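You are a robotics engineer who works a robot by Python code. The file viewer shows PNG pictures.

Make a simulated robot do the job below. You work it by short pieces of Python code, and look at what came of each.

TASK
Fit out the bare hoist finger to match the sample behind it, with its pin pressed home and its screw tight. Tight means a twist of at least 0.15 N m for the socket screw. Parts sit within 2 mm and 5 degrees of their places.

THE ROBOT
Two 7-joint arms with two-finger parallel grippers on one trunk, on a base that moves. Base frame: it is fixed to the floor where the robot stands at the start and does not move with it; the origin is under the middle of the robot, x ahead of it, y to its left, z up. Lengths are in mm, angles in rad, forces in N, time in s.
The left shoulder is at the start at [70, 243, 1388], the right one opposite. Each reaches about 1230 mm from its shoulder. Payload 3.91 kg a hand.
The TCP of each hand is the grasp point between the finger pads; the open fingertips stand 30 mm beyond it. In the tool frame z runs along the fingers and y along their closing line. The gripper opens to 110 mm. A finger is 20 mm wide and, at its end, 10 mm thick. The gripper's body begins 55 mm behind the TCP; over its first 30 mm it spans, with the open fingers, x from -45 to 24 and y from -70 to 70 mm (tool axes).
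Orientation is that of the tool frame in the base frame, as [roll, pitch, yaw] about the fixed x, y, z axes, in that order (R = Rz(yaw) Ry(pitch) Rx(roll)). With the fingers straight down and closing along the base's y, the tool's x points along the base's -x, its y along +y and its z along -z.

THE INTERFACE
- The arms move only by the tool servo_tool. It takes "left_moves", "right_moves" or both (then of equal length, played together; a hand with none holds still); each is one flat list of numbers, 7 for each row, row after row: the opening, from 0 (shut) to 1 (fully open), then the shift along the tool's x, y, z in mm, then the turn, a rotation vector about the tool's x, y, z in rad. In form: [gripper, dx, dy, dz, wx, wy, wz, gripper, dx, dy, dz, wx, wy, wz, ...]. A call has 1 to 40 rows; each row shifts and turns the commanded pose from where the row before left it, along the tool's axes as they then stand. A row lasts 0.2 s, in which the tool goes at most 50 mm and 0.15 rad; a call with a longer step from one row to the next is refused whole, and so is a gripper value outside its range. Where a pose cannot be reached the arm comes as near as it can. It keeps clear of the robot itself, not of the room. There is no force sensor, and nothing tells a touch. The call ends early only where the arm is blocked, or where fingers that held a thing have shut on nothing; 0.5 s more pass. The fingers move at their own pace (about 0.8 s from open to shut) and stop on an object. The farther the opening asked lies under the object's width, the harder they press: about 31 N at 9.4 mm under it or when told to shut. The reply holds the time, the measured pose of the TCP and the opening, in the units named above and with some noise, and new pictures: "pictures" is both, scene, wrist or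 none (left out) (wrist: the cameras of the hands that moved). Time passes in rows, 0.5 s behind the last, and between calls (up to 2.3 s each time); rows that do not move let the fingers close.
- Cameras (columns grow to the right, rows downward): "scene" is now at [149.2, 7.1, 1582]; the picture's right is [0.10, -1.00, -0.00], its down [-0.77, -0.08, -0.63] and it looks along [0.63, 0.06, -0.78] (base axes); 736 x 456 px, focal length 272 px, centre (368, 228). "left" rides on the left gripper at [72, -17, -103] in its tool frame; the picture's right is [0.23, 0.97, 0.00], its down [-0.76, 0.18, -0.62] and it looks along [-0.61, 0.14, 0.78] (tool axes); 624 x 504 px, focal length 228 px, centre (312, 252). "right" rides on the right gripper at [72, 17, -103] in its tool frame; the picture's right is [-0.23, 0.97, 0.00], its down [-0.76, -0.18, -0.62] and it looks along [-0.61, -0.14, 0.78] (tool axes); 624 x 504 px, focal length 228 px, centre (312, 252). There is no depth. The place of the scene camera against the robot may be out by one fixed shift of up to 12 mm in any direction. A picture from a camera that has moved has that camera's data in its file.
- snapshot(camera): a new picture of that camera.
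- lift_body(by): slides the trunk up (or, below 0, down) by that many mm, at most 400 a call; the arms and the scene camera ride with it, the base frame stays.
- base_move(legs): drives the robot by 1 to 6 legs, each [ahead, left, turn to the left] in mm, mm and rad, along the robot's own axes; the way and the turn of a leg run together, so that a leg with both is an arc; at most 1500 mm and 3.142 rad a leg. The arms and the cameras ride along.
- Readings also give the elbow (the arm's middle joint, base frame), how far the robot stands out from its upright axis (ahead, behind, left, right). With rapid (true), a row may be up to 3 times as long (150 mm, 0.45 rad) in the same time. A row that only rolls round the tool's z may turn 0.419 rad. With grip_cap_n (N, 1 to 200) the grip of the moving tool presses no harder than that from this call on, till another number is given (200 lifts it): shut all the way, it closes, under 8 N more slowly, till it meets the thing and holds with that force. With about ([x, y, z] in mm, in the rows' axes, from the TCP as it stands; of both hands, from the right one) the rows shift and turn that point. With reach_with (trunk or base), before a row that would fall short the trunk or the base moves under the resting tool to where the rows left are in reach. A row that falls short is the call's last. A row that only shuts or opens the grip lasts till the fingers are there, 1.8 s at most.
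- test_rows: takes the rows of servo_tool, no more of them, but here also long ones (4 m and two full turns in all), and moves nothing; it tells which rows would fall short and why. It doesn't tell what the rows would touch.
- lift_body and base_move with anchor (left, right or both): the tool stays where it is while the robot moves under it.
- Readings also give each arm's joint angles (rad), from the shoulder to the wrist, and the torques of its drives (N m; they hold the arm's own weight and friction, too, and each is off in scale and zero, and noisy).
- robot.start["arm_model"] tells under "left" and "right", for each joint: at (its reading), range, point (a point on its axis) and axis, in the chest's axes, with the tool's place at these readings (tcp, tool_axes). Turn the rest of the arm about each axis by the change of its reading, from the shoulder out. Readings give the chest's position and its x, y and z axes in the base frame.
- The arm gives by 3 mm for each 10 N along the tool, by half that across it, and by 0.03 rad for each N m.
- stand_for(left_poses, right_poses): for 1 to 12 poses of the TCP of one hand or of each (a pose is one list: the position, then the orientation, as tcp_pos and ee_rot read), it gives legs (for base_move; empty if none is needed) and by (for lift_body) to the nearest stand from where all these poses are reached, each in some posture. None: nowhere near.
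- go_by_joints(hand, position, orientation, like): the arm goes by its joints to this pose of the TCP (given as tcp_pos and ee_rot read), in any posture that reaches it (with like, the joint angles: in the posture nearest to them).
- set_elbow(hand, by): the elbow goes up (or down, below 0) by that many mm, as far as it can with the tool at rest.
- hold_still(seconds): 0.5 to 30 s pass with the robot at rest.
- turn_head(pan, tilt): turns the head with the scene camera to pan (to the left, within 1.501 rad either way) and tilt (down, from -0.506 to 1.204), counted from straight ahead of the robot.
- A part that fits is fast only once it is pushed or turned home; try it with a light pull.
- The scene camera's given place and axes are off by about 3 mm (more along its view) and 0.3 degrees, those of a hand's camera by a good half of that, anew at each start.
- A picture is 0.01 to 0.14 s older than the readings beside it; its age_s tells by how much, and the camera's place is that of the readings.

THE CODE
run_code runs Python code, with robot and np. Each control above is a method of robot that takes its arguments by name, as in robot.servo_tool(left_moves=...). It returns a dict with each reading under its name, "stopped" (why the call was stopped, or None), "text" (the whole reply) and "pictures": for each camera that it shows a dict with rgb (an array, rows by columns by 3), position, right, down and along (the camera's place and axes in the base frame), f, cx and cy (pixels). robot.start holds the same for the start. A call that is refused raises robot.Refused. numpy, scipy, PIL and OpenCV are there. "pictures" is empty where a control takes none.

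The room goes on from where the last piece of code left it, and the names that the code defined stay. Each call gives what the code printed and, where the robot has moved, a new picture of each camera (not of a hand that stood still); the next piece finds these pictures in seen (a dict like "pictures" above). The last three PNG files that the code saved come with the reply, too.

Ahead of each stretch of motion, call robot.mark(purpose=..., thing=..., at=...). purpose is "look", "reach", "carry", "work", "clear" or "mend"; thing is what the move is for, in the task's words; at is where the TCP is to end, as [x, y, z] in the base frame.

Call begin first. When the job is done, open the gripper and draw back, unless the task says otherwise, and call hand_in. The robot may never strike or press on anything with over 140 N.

Request:
begin()

```text
The code runs in /workdir/runs/start0.
time_s: 0.0
left_tcp_pos: [879.1, 220.3, 1209.0]
left_ee_rot: [3.141, 0.0, -3.141]
left_opening: 110.0
left_joint angles: [1.738, 0.7, -1.78, 1.548, -1.447, 1.468, -2.313]
left_joint torques: [50.5, 0.57, 19.62, -4.4, 0.23, -0.61, -0.04]
left_elbow: [503.9, 562.9, 1451.4]
right_tcp_pos: [624.9, -395.9, 1183.4]
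right_ee_rot: [3.139, -0.001, 3.14]
right_opening: 110.0
right_joint angles: [-0.527, 2.414, 0.131, 2.147, 2.019, -0.778, 0.682]
right_joint torques: [42.93, 16.17, 5.16, -1.55, -0.2, -0.79, 0.56]
right_elbow: [305.3, -598.7, 1720.7]
trunk travel left (down, up): [-833.0, 107.0]
robot x, y, heading: [2.2, -0.4, -0.0]
stands out: [938.0, 270.0, 654.0, 698.0]
chest position: [13.8, -2.4, 1386.6]
chest axes: [[1.0, 0.0, -0.0096], [0.0, 1.0, 0.0007], [0.0096, -0.0007, 1.0]]
head pan, tilt: [0.098, 0.878]
at 0 s; pictures: scene, right, left
```

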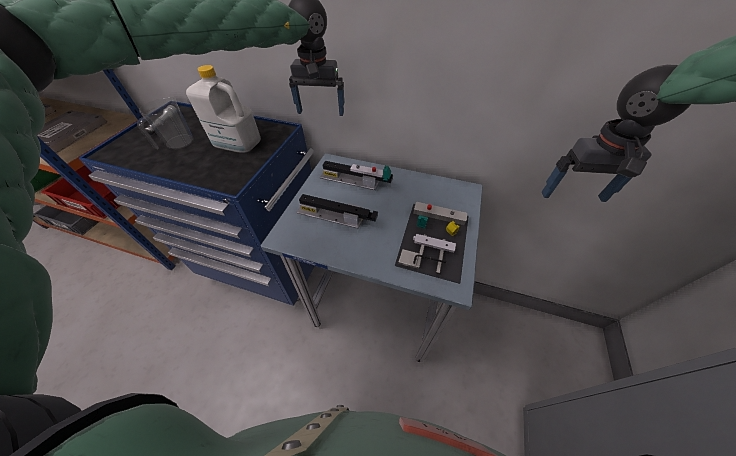

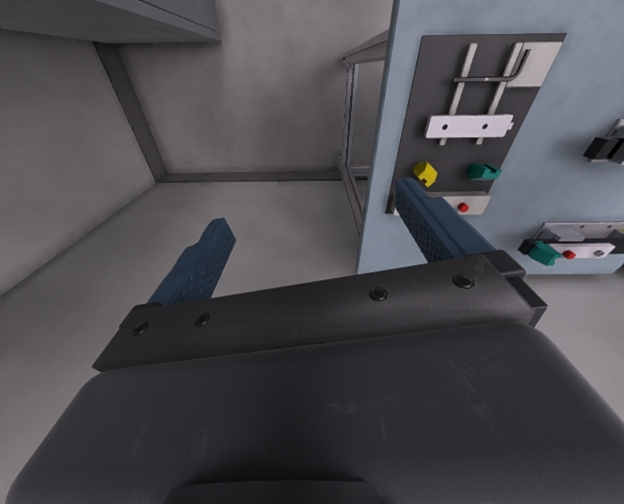

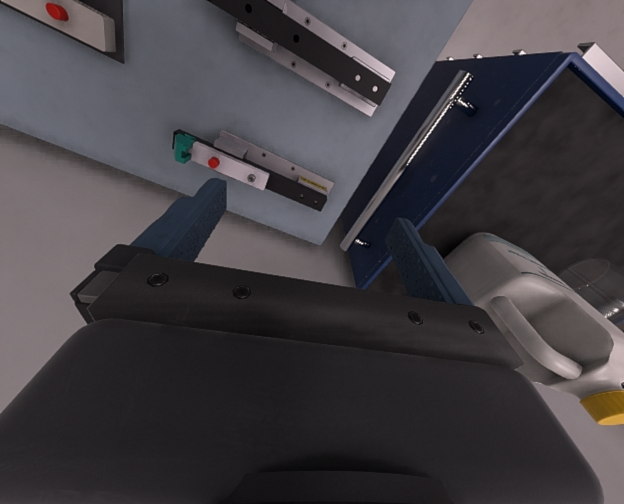

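```python
from PIL import Image
import cv2, json
S=robot.start
print(S.keys())
for k,p in S['pictures'].items():
    print(k,{a:b for a,b in p.items() if a!='rgb'})
def crop(p,box,s,name):
    im=Image.fromarray(p['rgb'] if isinstance(p,dict) else p).crop(box)
    im=im.resize((int(im.width*s),int(im.height*s)),Image.BICUBIC); im.save(name)
crop(S['pictures']['scene'],(280,140,500,310),6,'a.png')
crop(S['pictures']['right'],(380,20,624,290),4.5,'b.png')
crop(S['pictures']['left'],(0,0,420,250),3,'c.png')
print(S['arm_model'])
```

```text
dict_keys(['stopped', 'text', 'time_s', 'left_tcp_pos', 'left_ee_rot', 'left_opening', 'left_joint angles', 'left_joint torques', 'left_elbow', 'right_tcp_pos', 'right_ee_rot', 'right_opening', 'right_joint angles', 'right_joint torques', 'right_elbow', 'trunk travel left (down, up)', 'robot x, y, heading', 'stands out', 'chest position', 'chest axes', 'head pan, tilt', 'pictures', 'arm_model'])
scene {'position': array([ 149.2,    7.1, 1582. ]), 'right': array([ 0.0982, -0.9952, -0.0017]), 'down': array([-0.7713, -0.0751, -0.632 ]), 'along': array([ 0.6288,  0.0634, -0.775 ]), 'f': 271.6, 'cx': 368.0, 'cy': 228.0, 'age_s': 0.048}
right {'position': array([ 551.9, -379.5, 1286.7]), 'right': array([0.2268, 0.9739, 0.0018]), 'down': array([ 0.7629, -0.1788,  0.6214]), 'along': array([ 0.6055, -0.1396, -0.7835]), 'f': 228.2, 'cx': 312.0, 'cy': 252.0, 'age_s': 0.025}
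left {'position': array([ 807. ,  204.5, 1314.1]), 'right': array([-0.2267,  0.9739,  0.0019]), 'down': array([0.7624, 0.1763, 0.6226]), 'along': array([ 0.606 ,  0.1425, -0.7826]), 'f': 228.2, 'cx': 312.0, 'cy': 252.0, 'age_s': 0.029}
{'left': {'at': [1.73782, 0.69988, -1.78024, 1.54846, -1.44705, 1.4673, -2.31221], 'range': [[-1.15192, 2.96706], [-0.40143, 2.56563], [-2.56563, 2.56563], [0.03491, 2.51327], [-2.86234, 2.86234], [-2.00713, 2.00713], [-3.00197, 3.00197]], 'point': [[56.7, 156.9, 1.2], [56.7, 243.5, 1.1], [178.9, 348.0, 22.9], [488.3, 564.1, 70.1], [623.3, 471.5, 60.7], [851.9, 222.4, 30.0], [853.0, 222.4, -25.0]], 'axis': [[0.0, -1.0, 0.0007], [-0.1757, 0.0007, 0.9844], [-0.753, -0.6442, -0.1339], [0.04, 0.1583, -0.9866], [-0.6735, 0.7336, 0.0905], [0.7374, 0.6753, 0.0131], [-0.0184, 0.0007, 0.9998]], 'slides': [False, False, False, False, False, False, False], 'tcp': [855.4, 222.3, -160.0], 'tool_axes': [[-0.9998, -0.0001, -0.0184], [-0.0001, 1.0, -0.0007], [0.0184, -0.0007, -0.9998]]}, 'right': {'at': [-0.52691, 2.41327, 0.13003, 2.14658, 2.019, -0.77824, 0.68173], 'range': [[-1.15192, 2.96706], [-0.40143, 2.56563], [-2.56563, 2.56563], [0.03491, 2.51327], [-2.86234, 2.86234], [-2.00713, 2.00713], [-3.00197, 3.00197]], 'point': [[56.7, -154.9, 1.4], [56.7, -241.5, 1.5], [116.6, -349.4, 106.8], [289.9, -597.6, 337.1], [408.8, -545.6, 236.8], [598.1, -395.2, -1.5], [599.1, -395.1, -56.5]], 'axis': [[0.0, -1.0, 0.0007], [-0.8691, 0.0004, 0.4946], [0.3691, -0.6652, 0.6491], [0.2137, 0.7404, 0.6373], [0.5577, 0.4431, -0.7019], [0.6303, -0.7763, 0.0107], [0.0179, 0.0008, -0.9998]], 'slides': [False, False, False, False, False, False, False], 'tcp': [601.5, -395.0, -191.5], 'tool_axes': [[-0.9998, -0.0002, -0.0179], [-0.0002, 1.0, 0.0008], [0.0179, 0.0008, -0.9998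]]}}
at 0 s; pictures: a.png, b.png, c.png
```

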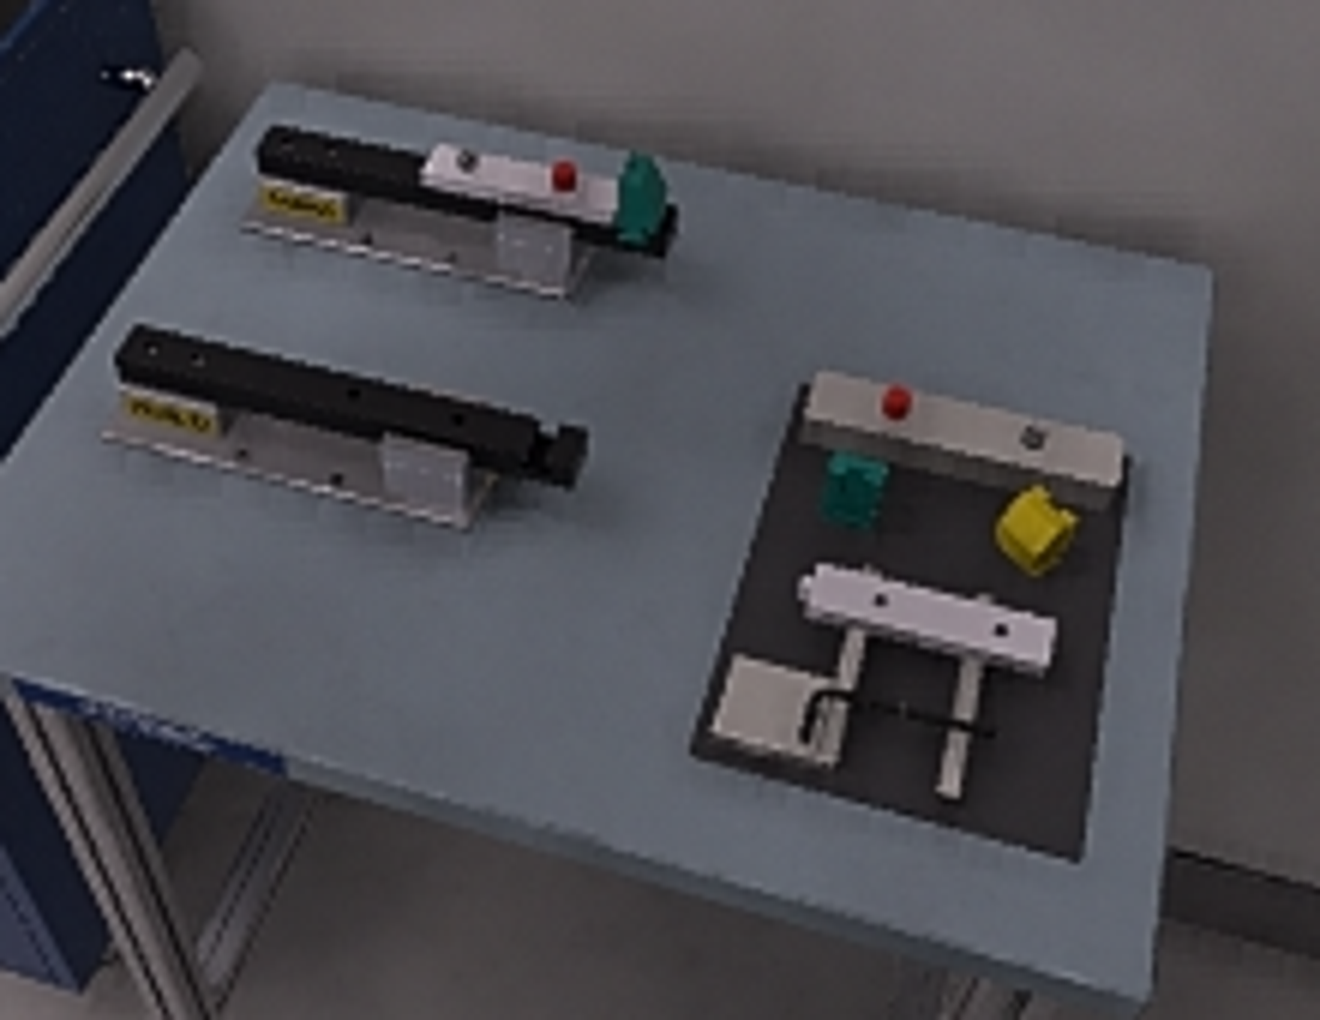

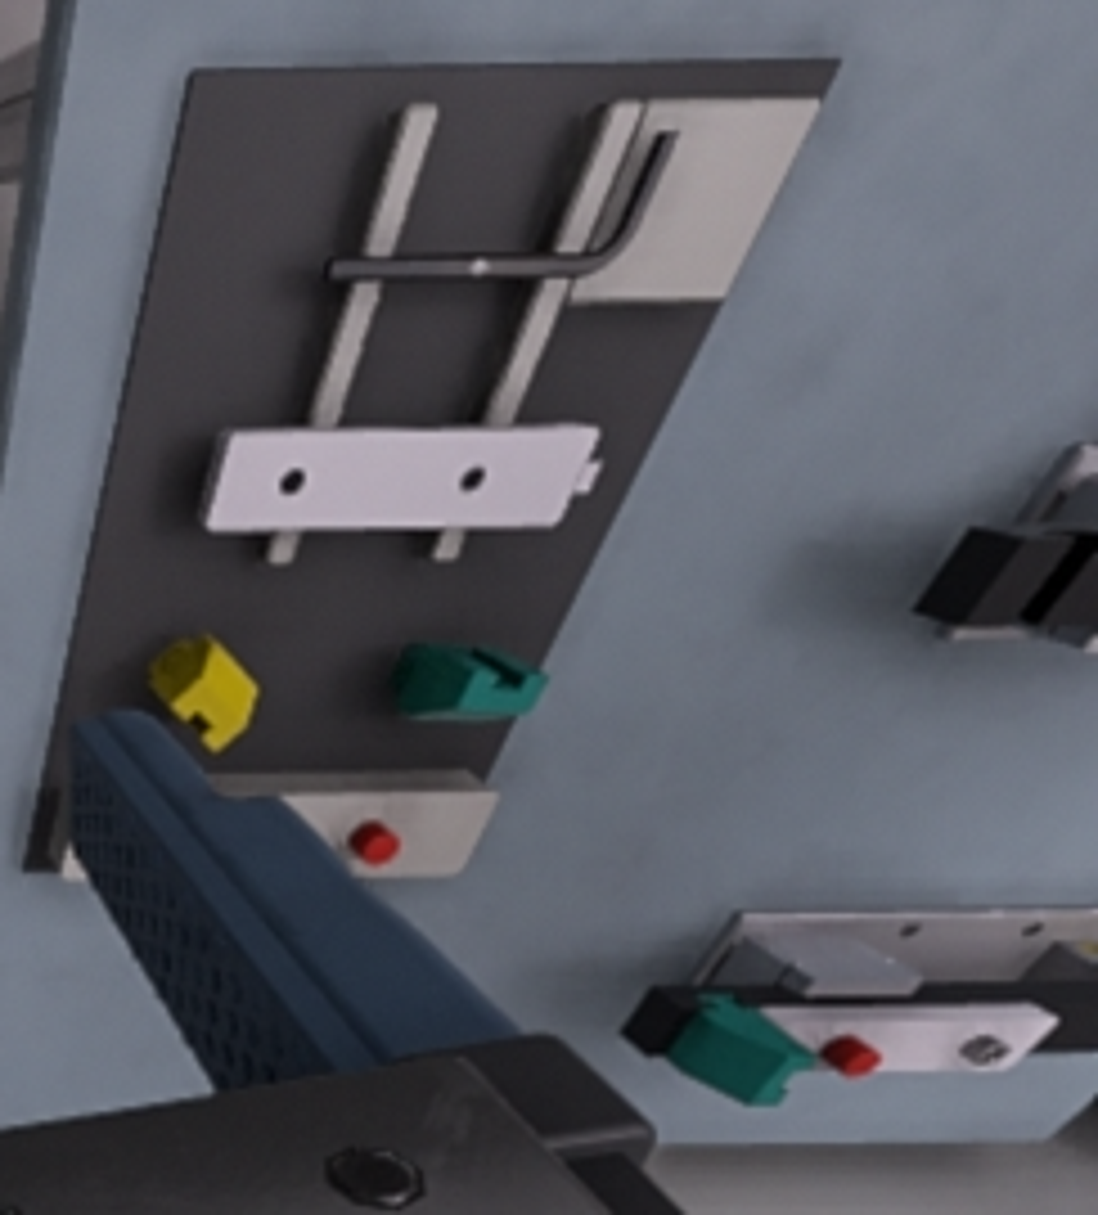

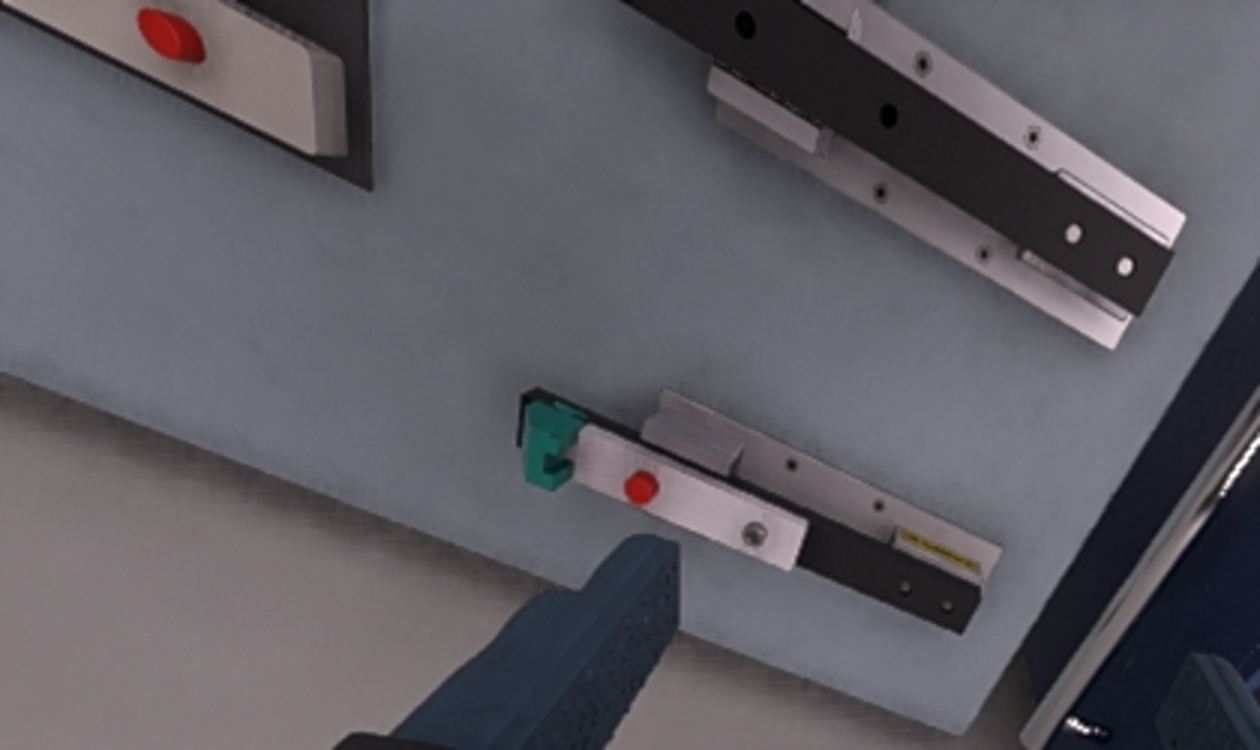

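```python
from scipy.spatial.transform import Rotation as Rot
from scipy.optimize import least_squares
np.set_printoptions(precision=2,suppress=True,linewidth=150)
def snap(cam,n=6):
    ps=[robot.snapshot(camera=cam) for i in range(n)]
    ps=[p['pictures'][cam] for p in ps]
    p=dict(ps[0]); p['rgbf']=np.mean([q['rgb'].astype(float) for q in ps],0); p['rgb']=p['rgbf'].round().astype(np.uint8)
    for k in ['position','right','down','along']: p[k]=np.mean([q[k] for q in ps],0)
    return p
def ray(p,u,v):
    d=p['along']+p['right']*(u-p['cx'])/p['f']+p['down']*(v-p['cy'])/p['f']
    return np.array(p['position']),d/np.linalg.norm(d)
def proj(p,X):
    d=np.array(X,float)-p['position']; z=d@p['along']
    return np.stack([p['cx']+p['f']*(d@p['right'])/z,p['cy']+p['f']*(d@p['down'])/z],-1)
def tri(obs):
    A=np.zeros((3,3));b=np.zeros(3)
    for p,u,v in obs:
        o,d=ray(p,u,v);M=np.eye(3)-np.outer(d,d);A+=M;b+=M@o
    X=np.linalg.solve(A,b)
    return X,[ (proj(p,X)-[u,v]).round(2).tolist() for p,u,v in obs]
def onz(p,u,v,z):
    o,d=ray(p,u,v);return o+d*(z-o[2])/d[2]
from PIL import ImageDraw
def view(p,box,s,name,gam=1.0,pts=None,lines=None,grid=10):
    a=p.get('rgbf',p['rgb']).astype(np.float32)
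    x0,y0,x1,y1=box
    a=a[y0:y1,x0:x1]
    a=cv2.resize(a,None,fx=s,fy=s,interpolation=cv2.INTER_CUBIC)
    a=(np.clip(a,0,255)/255)**gam*255
    im=Image.fromarray(a.astype(np.uint8));d=ImageDraw.Draw(im)
    if grid:
        for x in range((x0//grid+1)*grid,x1,grid):
            d.line([((x-x0)*s,0),((x-x0)*s,8)],fill='yellow');d.text(((x-x0)*s-8,9),str(x),fill='yellow')
        for y in range((y0//grid+1)*grid,y1,grid):
            d.line([(0,(y-y0)*s),(8,(y-y0)*s)],fill='yellow');d.text((10,(y-y0)*s-5),str(y),fill='yellow')
    f=lambda X:tuple((proj(p,X)-[x0,y0])*s)
    if pts is not None:
        for X in pts:
            u,v=f(X);d.line([(u-5,v),(u+5,v)],fill='cyan');d.line([(u,v-5),(u,v+5)],fill='cyan')
    if lines is not None:
        for L in lines: d.line([f(X) for X in L],fill='magenta')
    im.save(name)
r=robot.snapshot(camera='scene');print(r.keys(), r['text'])
P0={c:snap(c,10) for c in ['scene','left','right']}
for c in P0: print(c,P0[c]['position'],P0[c]['along'])
sc,le,ri=P0['scene'],P0['left'],P0['right']
s_=lambda u,v:(sc,280+u/6,140+v/6); r_=lambda u,v:(ri,380+u/4.5,20+v/4.5); l_=lambda u,v:(le,u/3,v/3)
print('pin tray',tri([s_(897,396),r_(378,847),l_(160,30)]))
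print('pin sample',tri([s_(565,170),r_(860,1058),l_(640,490)]))
print('screw sample',tri([s_(467,157),r_(988,1050),l_(755,535)]))
print('plate h1',tri([s_(880,600),r_(472,479)]))
print('plate h2',tri([s_(1001,630),r_(292,482)]))
print('finger h1',tri([s_(458,418),l_(745,25)]))
print('finger h2',tri([s_(353,393),l_(889,116)]))
print('mat',tri([s_(690,753),r_(840,60)]),tri([s_(1082,861),r_(190,72)]))
print('table',tri([s_(272,83),l_(965,733)]))
view(sc,(310,150,410,235),12,'a.png',0.7)
view(ri,(505,110,624,280),7,'b.png',0.6)
view(le,(160,115,280,200),10,'c.png',0.6)
```

```text
dict_keys(['stopped', 'text', 'taken', 'pictures']) taken
scene [ 149.2    7.1 1582. ] [ 0.63  0.06 -0.78]
left [ 807.   204.5 1314.1] [ 0.61  0.14 -0.78]
right [ 551.9 -379.5 1286.7] [ 0.61 -0.14 -0.78]
pin tray (array([ 824.49, -138.44,  888.87]), [[-0.96, 1.51], [0.38, 1.37], [-3.81, 0.36]])
pin sample (array([961.96,  69.69, 928.77]), [[-1.21, 1.49], [0.33, 1.84], [-2.71, 0.4]])
screw sample (array([975.88, 132.48, 923.36]), [[-0.95, 1.46], [0.96, 1.64], [-2.28, 0.7]])
plate h1 (array([ 682.06, -128.22,  883.81]), [[0.25, 0.65], [0.78, 1.12]])
plate h2 (array([ 668.  , -190.32,  885.09]), [[0.25, 0.54], [0.67, 0.9]])
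finger h1 (array([767.82, 112.43, 910.54]), [[-1.06, 0.34], [-3.04, 0.42]])
finger h2 (array([781.2 , 174.54, 911.32]), [[-1.11, 0.2], [-2.95, 0.27]])
mat (array([592.66, -31.99, 860.54]), [[0.2, 0.49], [0.65, 0.92]]) (array([ 550.16, -224.2 ,  862.11]), [[0.13, 0.19], [0.29, 0.32]])
table (array([1125.65,  297.77,  867.51]), [[-1.34, 0.11], [-2.38, 0.0]])
at 0 s; pictures: a.png, b.png, c.png
```

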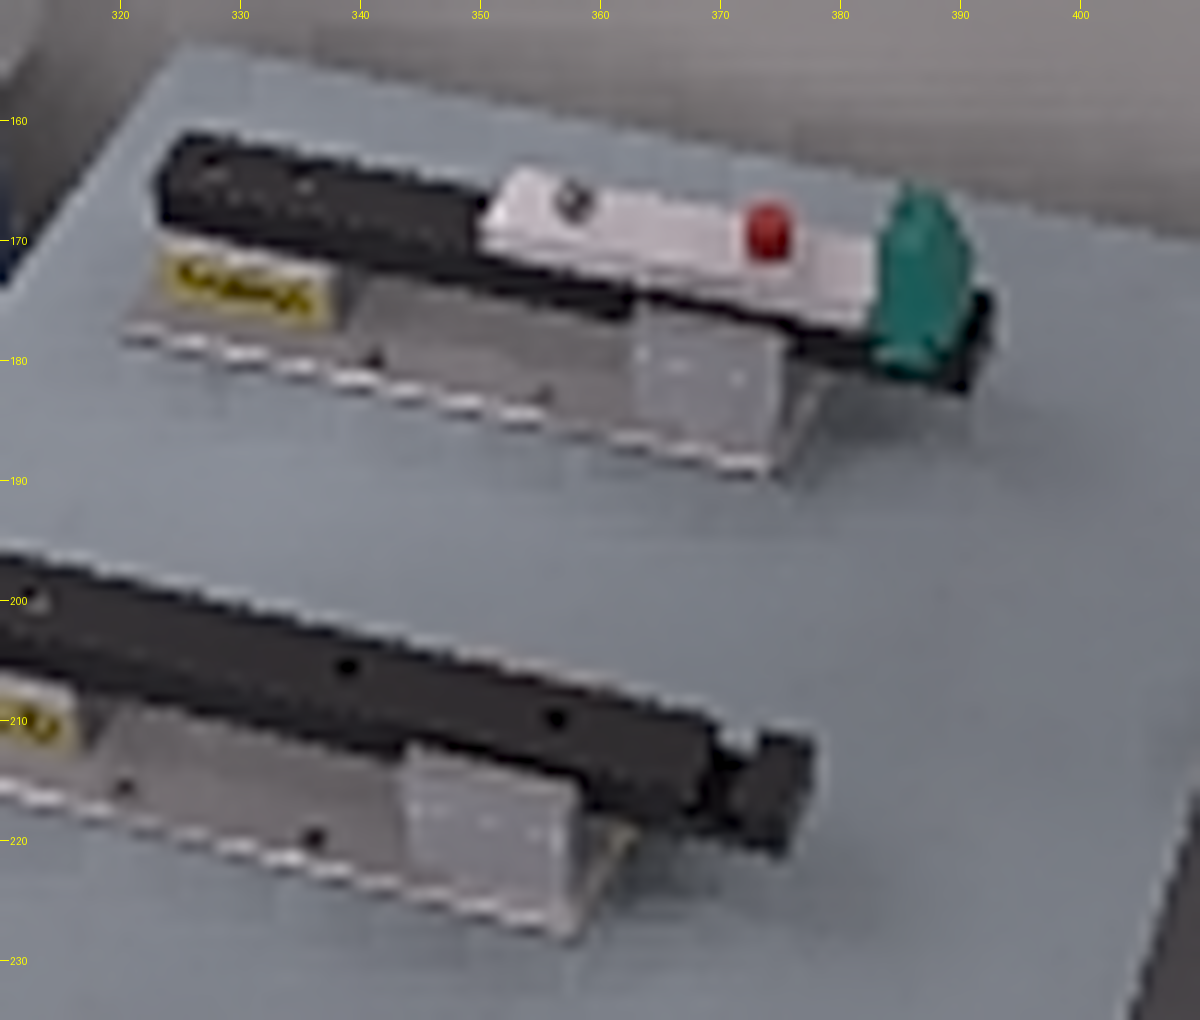

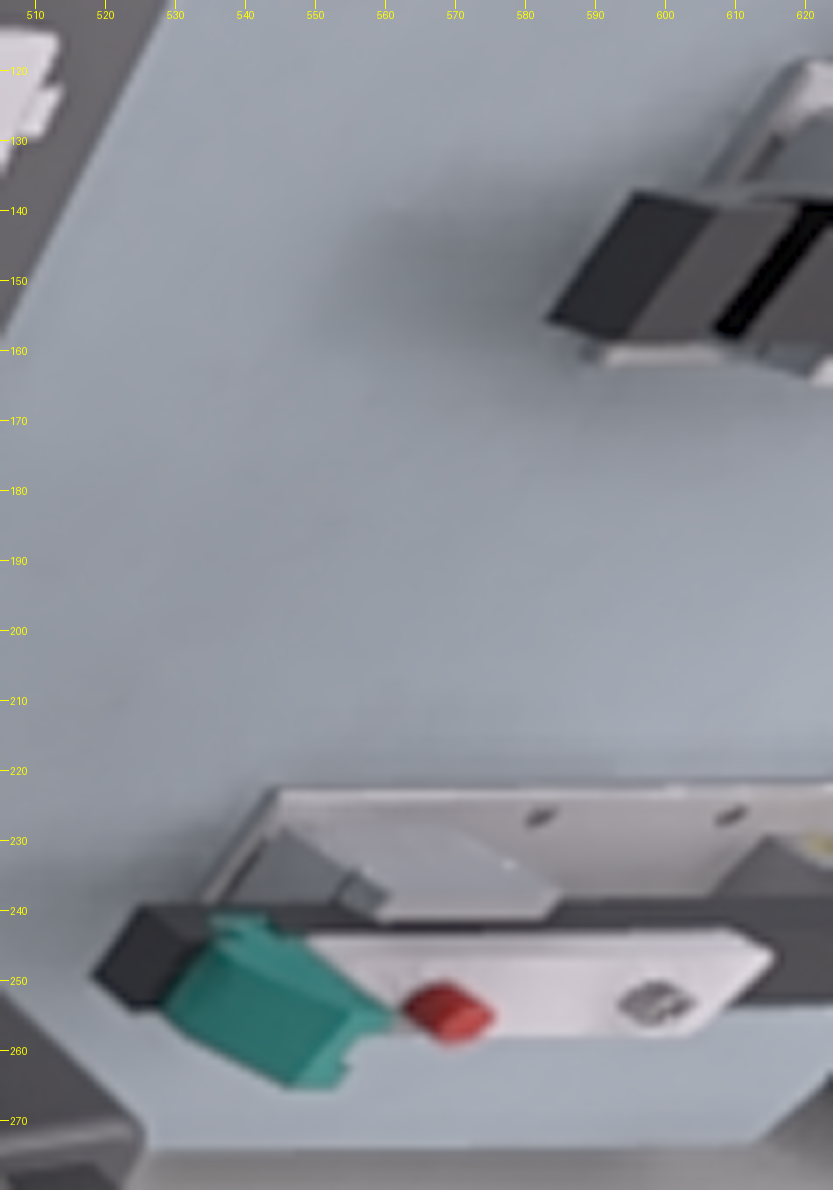

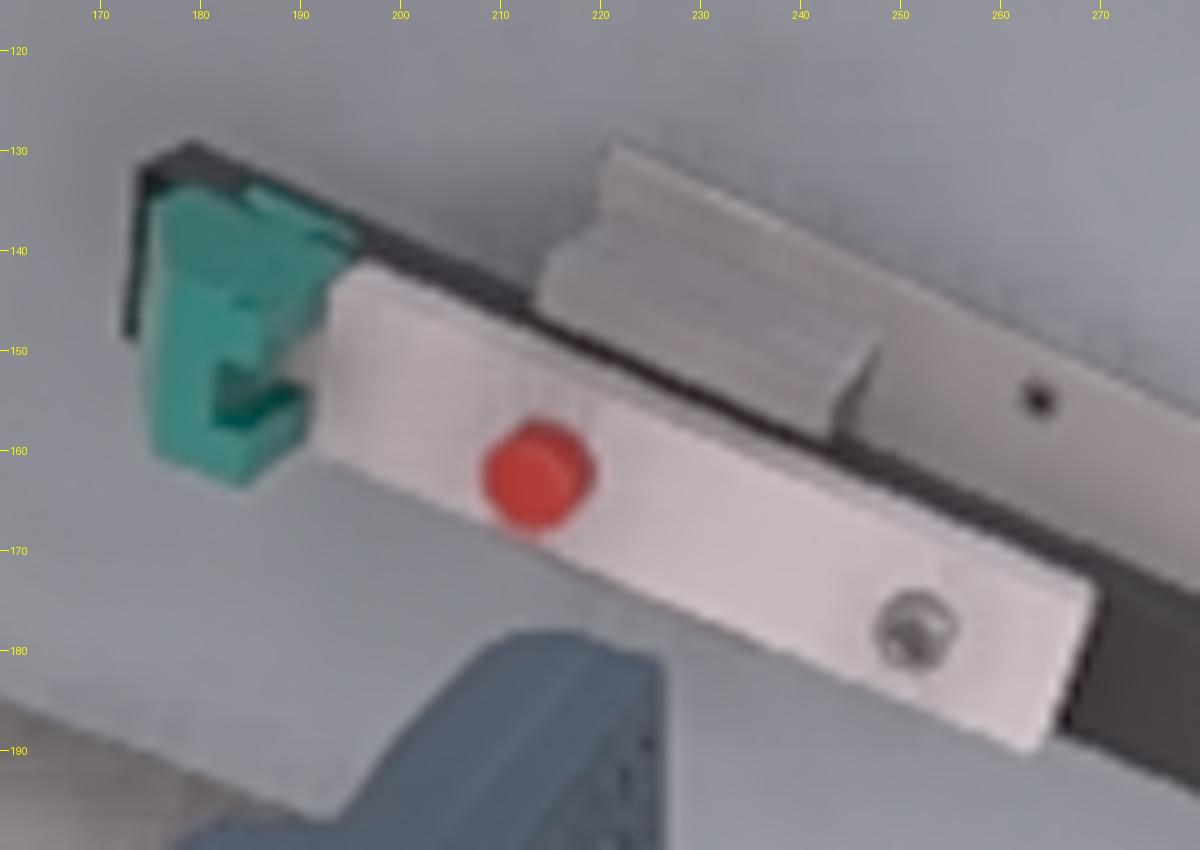

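```python
view(ri,(400,145,520,225),10,'a.png',0.6)
view(sc,(400,195,480,280),12,'b.png',0.6)
view(le,(195,0,405,125),6,'c.png',0.6)
```

```text
at 0 s; pictures: a.png, b.png, c.png
```

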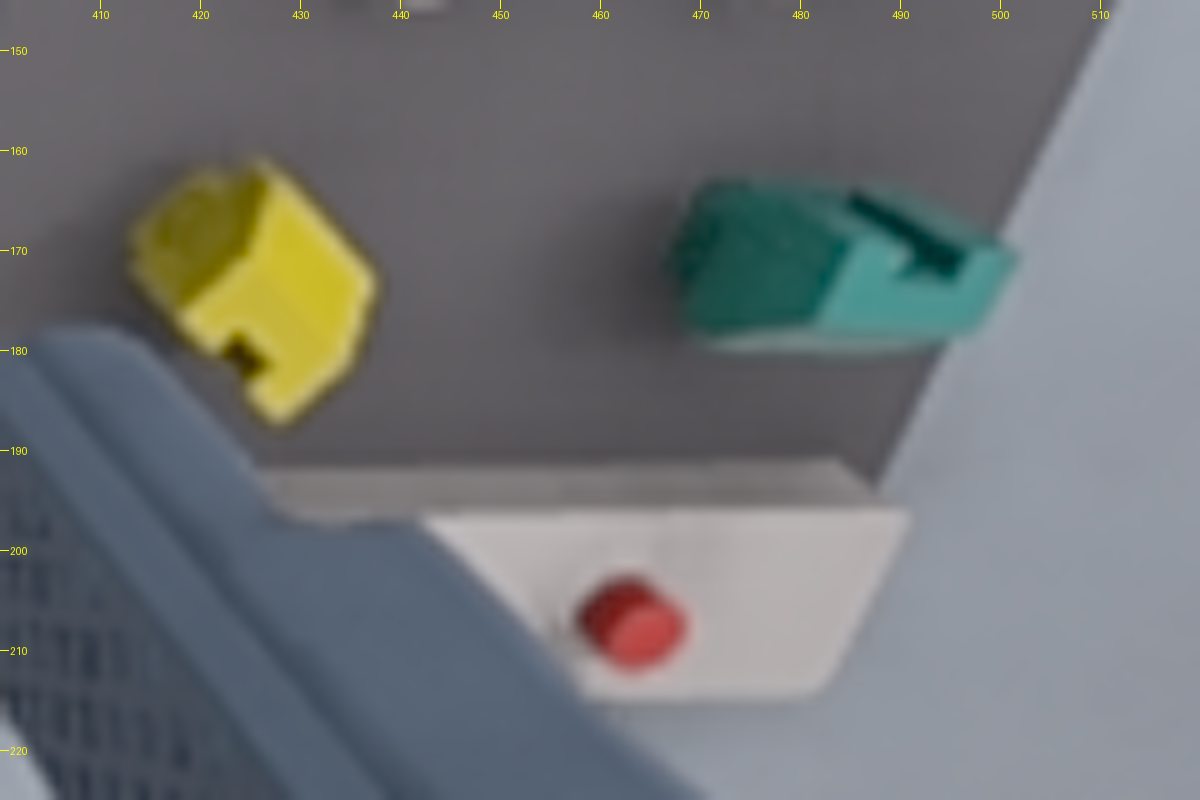

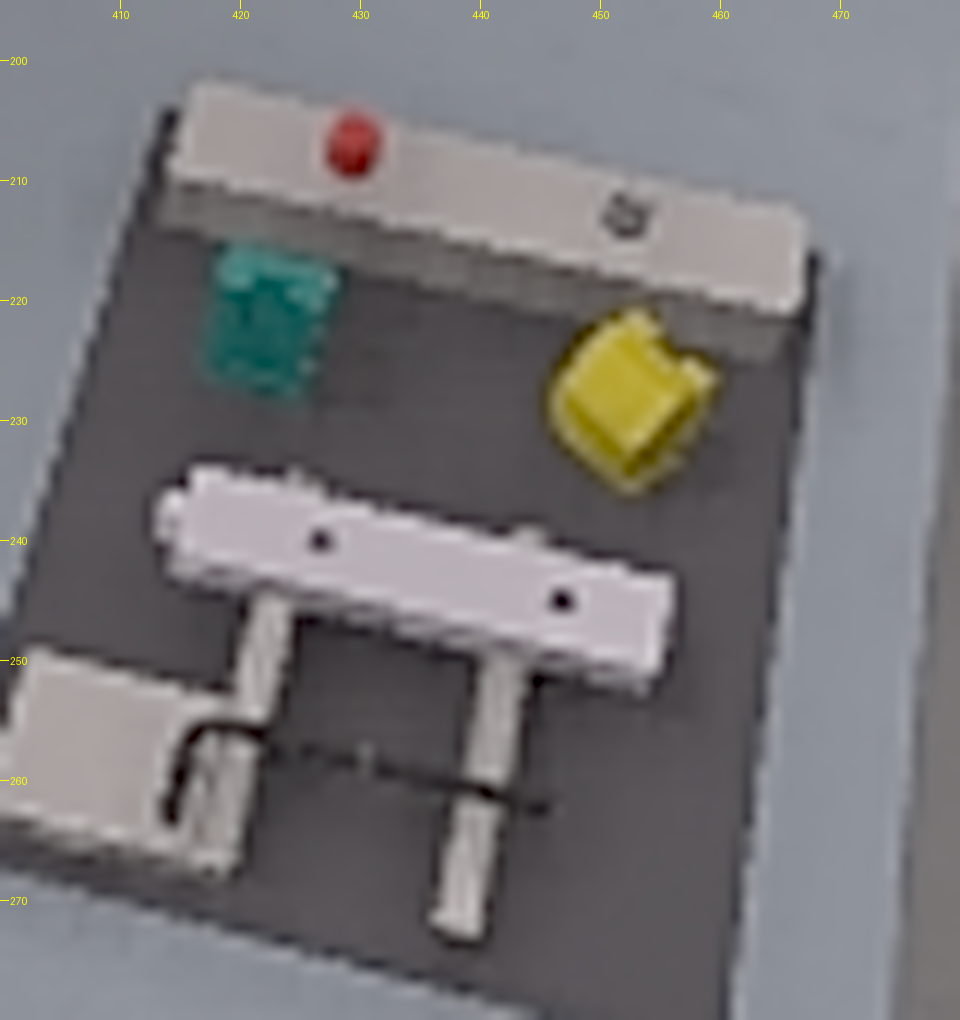

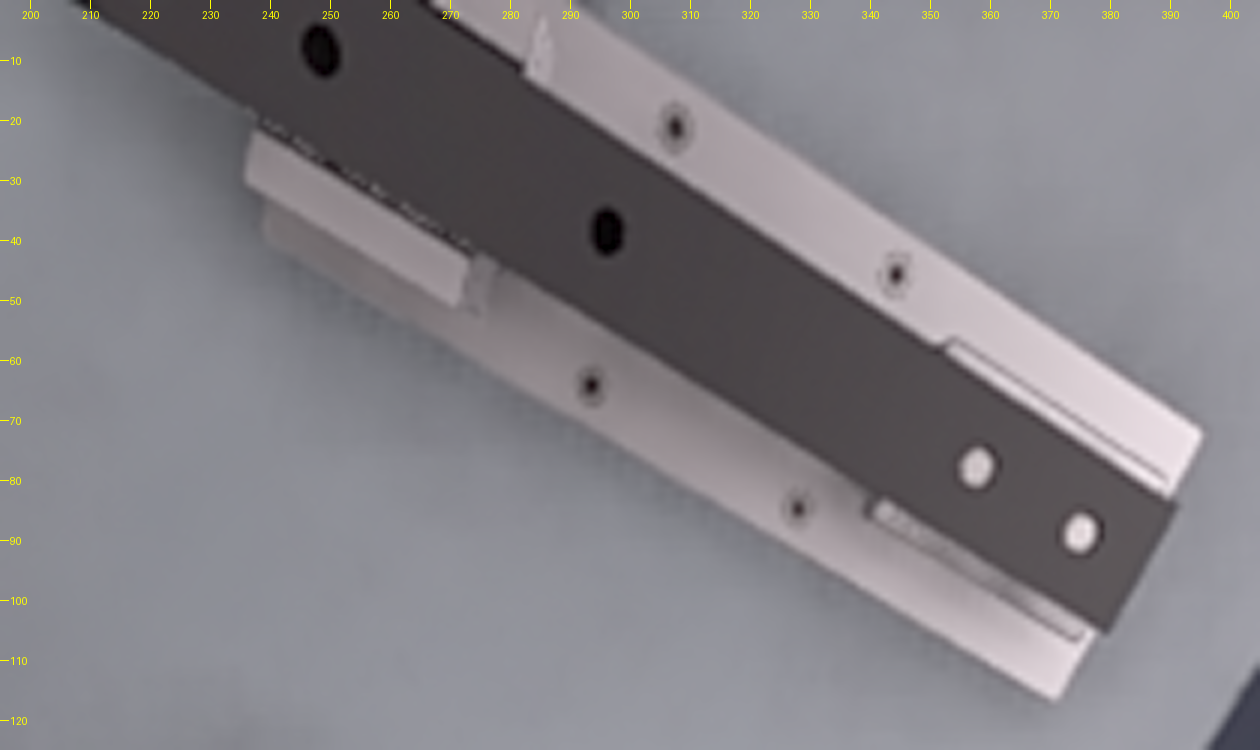

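```python
for a,b in [((485,168.7),(427,220.5)),((501.8,170.7),(417.5,218)),((496.8,178.5),(419,215)),((481,177.5),(428.3,217))]:
    print(tri([(ri,*a),(sc,*b)]), onz(ri,*a,908))
print('finger end',onz(ri,607.5,139.5,910),onz(ri,594,158.5,910),'slot',onz(ri,620,139,910),onz(ri,607,157.5,910),onz(ri,611,158,910))
print('finger dir',onz(le,248.3,8.3,910),onz(le,296.1,38.5,910),onz(le,357.7,77.8,910),onz(le,375,88.7,910))
Z=np.array([0,0,1.])
def Rof(rpy): return Rot.from_euler('xyz',rpy).as_matrix()
def rz(a): return Rot.from_rotvec([0,0,np.radians(a)]).as_matrix()
def rax(ax,a): return Rot.from_rotvec(np.array(ax,float)/np.linalg.norm(ax)*np.radians(a)).as_matrix()
RD=np.diag([-1.,1,-1])
def Rdown(yaw,tilt=0): return rz(yaw)@rax([0,1,0],-tilt)@RD   # tilt>0: fingers swing forward
CMD={h:[np.array(S[h+'_tcp_pos'],float),Rof(S[h+'_ee_rot']),1.0] for h in ['left','right']}
LAST=S; LOG=[]
def meas(h,r=None):
    r=r or LAST
    return np.array(r[h+'_tcp_pos'],float),Rof(r[h+'_ee_rot'])
def torows(h,poses):
    p,R,g=CMD[h];rows=[]
    for q,Q,gg in poses:
        rows+= [float(np.clip(gg,0,1))]+list(R.T@(q-p))+list(Rot.from_matrix(R.T@Q).as_rotvec()); p,R=q,Q
    return [float(x) for x in rows]
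def bez(P,t):
    P=[np.array(x,float) for x in P]
    while len(P)>1: P=[a*(1-t)+b*t for a,b in zip(P[:-1],P[1:])]
    return P[0]
def ease(t): return 0.45*t+0.55*(t*t*(3-2*t))
def plan(h,p1,R1=None,g1=None,via=(),v=40,w=0.13,n=None,start=None,rv=None,rspan=(0,1)):
    p0,R0,g0=start or CMD[h]
    R1=R0 if R1 is None else R1; g1=g0 if g1 is None else g1
    rv=Rot.from_matrix(R1@R0.T).as_rotvec() if rv is None else np.array(rv,float)
    def mk(n):
        out=[]
        for i in range(1,n+1):
            s=ease(i/n); sr=np.clip((s-rspan[0])/(rspan[1]-rspan[0]),0,1)
            out.append([bez([p0,*via,p1],s),Rot.from_rotvec(rv*sr).as_matrix()@R0,g1])
        return out
    if n: return mk(n)
    for n in range(1,200):
        o=mk(n);pp=[[p0,R0,g0]]+o
        if all(np.linalg.norm(a[0]-b[0])<=v and Rot.from_matrix(a[1].T@b[1]).magnitude()<=w for a,b in zip(pp[:-1],pp[1:])): return o
def report(r,hands):
    for h in hands:
        p,R=meas(h,r);c=CMD[h]
        print(h,'pos',p,'err',p-c[0],'roterr deg',np.degrees(Rot.from_matrix(R@c[1].T).as_rotvec()),'open',r[h+'_opening'])
        print('   q',r[h+'_joint angles'],'tau',r[h+'_joint torques'],'elbow',r[h+'_elbow'])
    print('t',r['time_s'],'stopped',r['stopped'])
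def run(left=None,right=None,quiet=False,**kw):
    global LAST
    a={}
    if left: a['left_moves']=torows('left',left)
    if right: a['right_moves']=torows('right',right)
    r=robot.servo_tool(**a,**kw); LAST={**LAST,**r}
    for h,ps in [('left',left),('right',right)]:
        if ps: CMD[h]=list(ps[-1])
    LOG.append((r,{h:list(CMD[h]) for h in CMD}))
    if not quiet or r['stopped']: report(r,[h for h,ps in [('left',left),('right',right)] if ps])
    if r['stopped']: print(r['text'])
    return r
def test(left=None,right=None):
    a={}
    if left: a['left_moves']=torows('left',left)
    if right: a['right_moves']=torows('right',right)
    r=robot.test_rows(**a);print(r['text']);return r
YAW=-12.2
e1=rz(YAW)[:,0];e2=rz(YAW)[:,1]
CAMT={'left':np.array([72,-17,-103.]),'right':np.array([72,17,-103.])}
slot=np.array([756,55,905.])
RL=Rdown(YAW,68); camL=slot-205*e1+35*Z; pL=camL-RL@CAMT['left']; print(pL,RL)
RL1=Rdown(YAW,25); pL1=np.array([715,110,1060.])
r=test(left=[[pL1,RL1,1],[pL,RL,1]])
r=test(right=[[np.array([750,-115,1000.]),Rdown(-20),.6],[np.array([750,-115,915.]),Rdown(-20),.6],[np.array([750,-50,1000.]),Rdown(-60),.6],[np.array([756,55,960.]),Rdown(-102),.6]])
print(r.keys())
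```

```text
(array([ 742.65, -127.71,  907.59]), [[1.03, 1.62], [0.26, 0.96]]) [ 739.18 -130.28  908.  ]
(array([754.09, -97.39, 904.08]), [[0.9, 1.45], [0.2, 0.86]]) [ 749.04 -102.43  908.  ]
(array([ 766.56, -102.48,  905.07]), [[1.0, 1.64], [0.22, 0.97]]) [ 761.44 -107.03  908.  ]
(array([ 756.19, -132.12,  909.72]), [[1.07, 1.72], [0.26, 1.02]]) [ 753.51 -133.44  908.  ]
finger end [733.09  39.51 910.  ] [760.34  34.03 910.  ] slot [736.6   57.62 910.  ] [763.29  53.4  910.  ] [765.62  60.04 910.  ]
finger dir [766.56 115.86 910.  ] [779.92 177.77 910.  ] [800.13 269.72 910.  ] [806.29 298.38 910.  ]
[678.93  89.06 968.17] [[-0.37  0.21  0.91]
 [ 0.08  0.98 -0.2 ]
 [-0.93  0.   -0.37]]
left hand would fall short: row 2 (row 2: joint 5 at its end (1 is at the shoulder); short by 45.0 mm and 0.332 rad; another posture of the arm reaches the last pose; with reach_with the robot looks for a place from which the rows are in reach)
right hand would fall short: row 1, 2, 3, 4 (row 1: joint 1, 2 at its end (1 is at the shoulder); short by 91.0 mm and 0.07 rad; another posture of the arm reaches the last pose; with reach_with the robot looks for a place from which the rows are in reach)
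dict_keys(['stopped', 'text', 'right hand would fall short', 'pictures'])
at 0 s; pictures: scene
```

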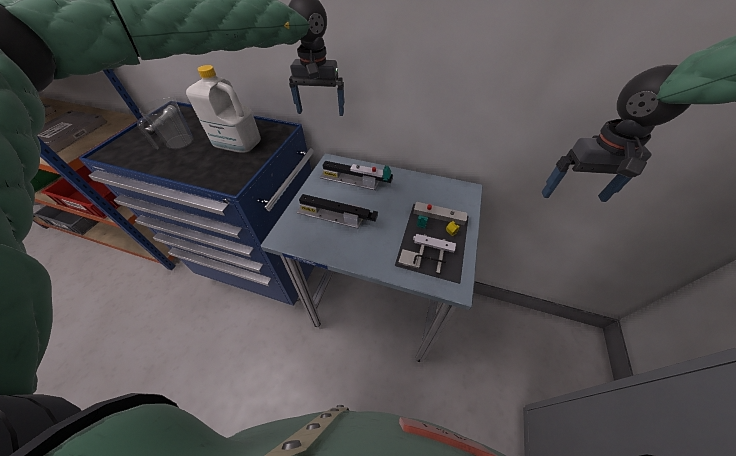

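```python
AM=S['arm_model']
def fk(h,q,r=None,full=False):
    r=r or LAST;m=AM[h]
    R=np.array(r['chest axes'],float).T;t=np.array(r['chest position'],float)
    pts=[];axs=[]
    for i in range(7):
        a=np.array(m['axis'][i]);a=a/np.linalg.norm(a);p=np.array(m['point'][i])
        pts.append(R@p+t);axs.append(R@a)
        Ri=Rot.from_rotvec(a*(q[i]-m['at'][i])).as_matrix()
        t=t+R@(p-Ri@p);R=R@Ri
    P=R@np.array(m['tcp'])+t;Q=R@np.array(m['tool_axes']).T
    return (P,Q,np.array(pts),np.array(axs)) if full else (P,Q)
def jac(h,q,r=None):
    P,Q,pts,axs=fk(h,q,r,True)
    return np.vstack([np.cross(axs,(P-pts)/1000).T,axs.T])
for h in ['left','right']: print(fk(h,S[h+'_joint angles']))
def ik(h,p,R,q0,wc=0.0,it=80):
    rg=np.array(AM[h]['range']);q=np.array(q0,float);mid=rg.mean(1);hw=(rg[:,1]-rg[:,0])/2
    for k in range(it):
        P,Q=fk(h,q);e=np.r_[(p-P)/1000,Rot.from_matrix(R@Q.T).as_rotvec()]
        J=jac(h,q);Ji=J.T@np.linalg.inv(J@J.T+1e-4*np.eye(6))
        dq=Ji@e
        if k<it-8: dq=dq-wc*(np.eye(7)-Ji@J)@(((q-mid)/hw)**3/hw)
        dq*=min(1,0.4/max(np.abs(dq).max(),1e-9));q=np.clip(q+dq,rg[:,0],rg[:,1])
    return q,np.linalg.norm(e)
rng=np.random.default_rng(0)
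def sols(h,p,R,n=25):
    rg=np.array(AM[h]['range']);out=[]
    for i in range(n):
        q,e=ik(h,p,R,rng.uniform(rg[:,0],rg[:,1]),0.5)
        if e<1e-3 and not any(np.abs(q-o).max()<0.3 for o in out): out.append(q);print(q,'elbow',fk(h,q,full=True)[2][3])
    return out
print('R grasp');sols('right',np.array([750,-115,1000.]),Rdown(-20))
print('R place');sols('right',np.array([756,55,960.]),Rdown(-102))
print('L');sols('left',pL,RL)
```

```text
(array([ 867.8 ,  220.3 , 1218.85]), array([[-1.  ,  0.  ,  0.01],
       [ 0.  ,  1.  ,  0.  ],
       [-0.01,  0.  , -1.  ]]))
(array([ 613.54, -396.62, 1189.32]), array([[-1.  , -0.  ,  0.01],
       [-0.  ,  1.  ,  0.  ],
       [-0.01,  0.  , -1.  ]]))
R grasp
[ 1.43  0.65 -1.76  1.76 -1.74  1.33 -1.64] elbow [ 518.79 -540.4  1317.06]
[ 1.29  0.66 -1.57  1.76  1.32 -1.44  1.47] elbow [ 503.69 -544.81 1262.39]
R place
[ 1.4   0.34 -1.8   1.58 -1.74  1.29 -0.08] elbow [ 582.96 -392.71 1292.15]
[ 1.08  0.35 -1.36  1.58  1.12 -1.6   2.96] elbow [ 534.53 -394.02 1150.79]
L
[ 0.17  0.51 -0.68  2.13 -0.24 -0.95  0.8 ] elbow [180.08 484.85 915.75]
[ 0.63  0.77 -1.26  2.13  2.84  1.08 -1.8 ] elbow [ 323.06  591.53 1059.88]
[ 0.55  0.75 -1.17  2.13 -0.3  -1.06  1.27] elbow [ 303.75  583.84 1038.13]
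at 0 s; pictures: none, as the robot has not moved
```

```python
def manifold(h,p,R,q0,n=14,st=0.25):
    out=[]
    for sg in (1,-1):
        q=np.array(q0,float);prev=None;L=[]
        for i in range(n):
            for k in range(8):
                P,Q=fk(h,q);e=np.r_[(p-P)/1000,Rot.from_matrix(R@Q.T).as_rotvec()];q=q+np.linalg.pinv(jac(h,q))@e
            L.append(q.copy());nv=np.linalg.svd(jac(h,q))[2][-1]
            nv=nv*np.sign(nv@prev) if prev is not None else nv*sg
            prev=nv;q=q+st*nv
        out=L[::-1] if sg==1 else out+L[1:]
    for q in out: print(q,fk(h,q,full=True)[2][3].round())
    return out
m=manifold('left',pL,RL,[0.63,0.77,-1.26,2.13,2.84-2*np.pi,1.08,-1.8],n=12,st=0.35)
print();m=manifold('right',np.array([756,55,960.]),Rdown(-102),[1.08,0.35,-1.36,1.58,1.12,-1.6,2.96],n=8)
```

```text
[ 1.92 -0.59 -3.28  2.13 -2.99  1.37  0.39] [ 509.  -55. 1506.]
[ 1.93 -0.38 -3.14  2.13 -3.06  1.39  0.16] [ 553.   41. 1530.]
[ 1.92 -0.17 -3.01  2.13 -3.12  1.4  -0.07] [ 584.  146. 1534.]
[ 1.87  0.04 -2.87  2.13 -3.19  1.4  -0.3 ] [ 597.  254. 1515.]
[ 1.8   0.24 -2.73  2.13 -3.26  1.38 -0.53] [ 593.  354. 1477.]
[ 1.7   0.42 -2.57  2.13 -3.32  1.35 -0.75] [ 573.  441. 1423.]
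[ 1.57  0.57 -2.38  2.13 -3.36  1.31 -0.96] [ 541.  509. 1360.]
[ 1.41  0.68 -2.17  2.13 -3.4   1.26 -1.14] [ 502.  557. 1295.]
[ 1.22  0.75 -1.95  2.13 -3.42  1.22 -1.32] [ 459.  586. 1232.]
[ 1.03  0.79 -1.72  2.13 -3.44  1.17 -1.48] [ 415.  600. 1173.]
[ 0.83  0.8  -1.49  2.13 -3.45  1.13 -1.64] [ 370.  602. 1116.]
[ 0.63  0.77 -1.26  2.13 -3.45  1.08 -1.8 ] [ 323.  592. 1060.]
[ 0.44  0.71 -1.04  2.13 -3.44  1.04 -1.98] [ 273.  568. 1005.]
[ 0.28  0.61 -0.83  2.13 -3.41  0.99 -2.17] [221. 528. 953.]
[ 0.14  0.48 -0.65  2.13 -3.38  0.94 -2.39] [170. 472. 907.]
[ 0.04  0.33 -0.49  2.13 -3.32  0.9  -2.63] [122. 400. 872.]
[-0.04  0.16 -0.35  2.13 -3.26  0.87 -2.88] [ 84. 316. 851.]
[-0.09 -0.01 -0.23  2.13 -3.18  0.86 -3.14] [ 56. 225. 846.]
[-0.13 -0.19 -0.12  2.13 -3.1   0.86 -3.4 ] [ 41. 132. 857.]
[-0.14 -0.38 -0.    2.13 -3.03  0.87 -3.66] [ 38.  41. 885.]
[-0.12 -0.57  0.12  2.13 -2.96  0.9  -3.92] [ 50. -45. 927.]
[-0.08 -0.75  0.27  2.13 -2.9   0.94 -4.16] [  74. -119.  982.]
[ 0.01 -0.91  0.45  2.13 -2.87  0.99 -4.38] [ 108. -176. 1043.]

[ 1.81  0.11 -2.4   1.58  1.9  -0.8   3.01] [ 602. -278. 1491.]
[ 1.73  0.18 -2.27  1.58  1.77 -0.91  3.05] [ 604. -315. 1451.]
[ 1.64  0.25 -2.13  1.58  1.64 -1.03  3.07] [ 602. -347. 1405.]
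[ 1.54  0.3  -1.98  1.58  1.53 -1.15  3.07] [ 596. -373. 1356.]
[ 1.43  0.34 -1.83  1.58  1.43 -1.27  3.06] [ 586. -390. 1304.]
[ 1.31  0.36 -1.67  1.58  1.32 -1.38  3.04] [ 572. -399. 1252.]
[ 1.2   0.36 -1.52  1.58  1.22 -1.5   3.  ] [ 555. -401. 1200.]
[ 1.08  0.35 -1.36  1.58  1.12 -1.6   2.96] [ 534. -394. 1151.]
[ 0.97  0.32 -1.21  1.58  1.   -1.7   2.9 ] [ 512. -380. 1103.]
[ 0.87  0.27 -1.07  1.58  0.88 -1.8   2.83] [ 487. -358. 1060.]
[ 0.78  0.21 -0.93  1.58  0.75 -1.88  2.75] [ 462. -329. 1022.]
[ 0.69  0.14 -0.8   1.58  0.62 -1.96  2.65] [ 436. -295.  990.]
[ 0.62  0.07 -0.68  1.58  0.47 -2.02  2.55] [ 410. -256.  965.]
[ 0.56 -0.02 -0.57  1.58  0.31 -2.06  2.43] [ 386. -214.  947.]
[ 0.51 -0.11 -0.46  1.58  0.16 -2.08  2.31] [ 363. -170.  937.]
at 0 s; pictures: none, as the robot has not moved
```

```python
print('jug cap',tri([(sc,206,72),(le,603,407)]));print('cab corner',tri([(sc,238,196),(le,573,53)]));print('handle',tri([(sc,268,207),(le,465,75)]))
RL1=Rdown(YAW,42); pL1=np.array([715,115,1030.])
qL,e=ik('left',pL1,RL1,[0.9,0.75,-1.5,2.0,-0.6,-1.1,1.5]);print(qL,e)
pR1=np.array([735,-125,1010.]);RR1=Rdown(-19)
qR,e=ik('right',pR1,RR1,[0.95,0.6,-1.2,1.76,1.0,-1.7,1.3]);print(qR,e)
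for h,q1 in [('left',qL),('right',qR)]:
    q0=np.array(S[h+'_joint angles'])
    for t in np.linspace(0,1,11):
        P,Q,pts,_=fk(h,q0+(q1-q0)*t,full=True);print(h,P.round(),Q[:,2],pts[3].round())
```

```text
jug cap (array([1040.75,  623.83, 1217.23]), [[0.22, 1.05], [1.4, 2.91]])
cab corner (array([727.26, 479.61, 981.66]), [[-0.46, -0.24], [-1.59, -0.31]])
handle (array([762.29, 418.06, 900.72]), [[-0.49, -0.15], [-1.26, -0.2]])
[ 1.09  0.82 -1.46  2.13  0.48 -1.22  1.22] 3.122024209446667e-16
[ 0.96  0.63 -1.12  1.81  1.11 -1.73  1.37] 3.3252058556191393e-16
left [ 868.  220. 1219.] [ 0.01  0.   -1.  ] [ 503.  562. 1452.]
left [ 844.  142. 1193.] [-0.01 -0.34 -0.94] [ 502.  567. 1425.]
left [ 822.   75. 1190.] [-0.01 -0.63 -0.77] [ 500.  572. 1398.]
left [ 809.   26. 1201.] [ 0.05 -0.83 -0.55] [ 496.  577. 1371.]
left [ 805.   -2. 1215.] [ 0.17 -0.93 -0.33] [ 490.  582. 1345.]
left [ 811.   -9. 1221.] [ 0.35 -0.92 -0.16] [ 482.  587. 1319.]
left [ 819.    1. 1211.] [ 0.55 -0.83 -0.1 ] [ 473.  592. 1295.]
left [ 820.   23. 1181.] [ 0.71 -0.68 -0.16] [ 462.  597. 1271.]
left [ 806.   51. 1135.] [ 0.8  -0.51 -0.31] [ 450.  602. 1248.]
left [ 772.   83. 1081.] [ 0.78 -0.32 -0.53] [ 437.  607. 1227.]
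left [ 715.  115. 1030.] [ 0.65 -0.14 -0.74] [ 422.  612. 1206.]
right [ 614. -397. 1189.] [ 0.01  0.   -1.  ] [ 307. -600. 1721.]
right [ 602. -490. 1201.] [ 0.05  0.   -1.  ] [ 228. -669. 1684.]
right [ 581. -559. 1186.] [ 0.07  0.02 -1.  ] [ 163. -724. 1621.]
right [ 563. -598. 1148.] [ 0.06  0.06 -1.  ] [ 119. -762. 1539.]
right [ 556. -603. 1095.] [ 0.04  0.11 -0.99] [ 101. -782. 1445.]
right [ 567. -576. 1040.] [ 0.01  0.17 -0.99] [ 112. -783. 1351.]
right [ 593. -520.  994.] [-0.02  0.2  -0.98] [ 150. -766. 1264.]
right [ 630. -439.  965.] [-0.06  0.21 -0.98] [ 210. -730. 1193.]
right [ 671. -342.  958.] [-0.08  0.18 -0.98] [ 287. -679. 1147.]
right [ 708. -235.  974.] [-0.06  0.11 -0.99] [ 371. -612. 1127.]
right [ 735. -125. 1010.] [-0. -0. -1.] [ 453. -534. 1137.]
at 0 s; pictures: none, as the robot has not moved
```

```python
robot.mark(purpose="look",thing="room for the right elbow beside the grey cabinet",at=[float(x) for x in CMD['right'][0]])
r=robot.turn_head(pan=-1.3,tilt=0.45);HR=r['pictures']['scene'];print(r['text'])
```

```text
time_s: 1.9
left_tcp_pos: [878.9, 220.5, 1209.2]
left_ee_rot: [3.139, -0.002, -3.141]
left_opening: 110.0
left_joint angles: [1.738, 0.7, -1.78, 1.548, -1.447, 1.468, -2.313]
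left_joint torques: [51.84, 2.7, 20.32, -4.39, 0.1, -0.17, 0.22]
left_elbow: [503.9, 562.9, 1451.4]
right_tcp_pos: [624.7, -395.7, 1183.1]
right_ee_rot: [3.137, -0.001, 3.14]
right_opening: 110.0
right_joint angles: [-0.527, 2.412, 0.131, 2.147, 2.019, -0.778, 0.681]
right_joint torques: [43.46, 16.52, 4.93, -1.94, -0.44, -0.75, 0.62]
right_elbow: [305.6, -598.6, 1719.0]
trunk travel left (down, up): [-833.0, 107.0]
robot x, y, heading: [2.2, -0.4, -0.0]
stands out: [938.0, 270.0, 654.0, 698.0]
chest position: [13.8, -2.5, 1386.6]
chest axes: [[1.0, 0.0, -0.0096], [0.0, 1.0, 0.0008], [0.0096, -0.0008, 1.0]]
head pan, tilt: [-1.3, 0.449]
at 2 s; pictures: scene
```

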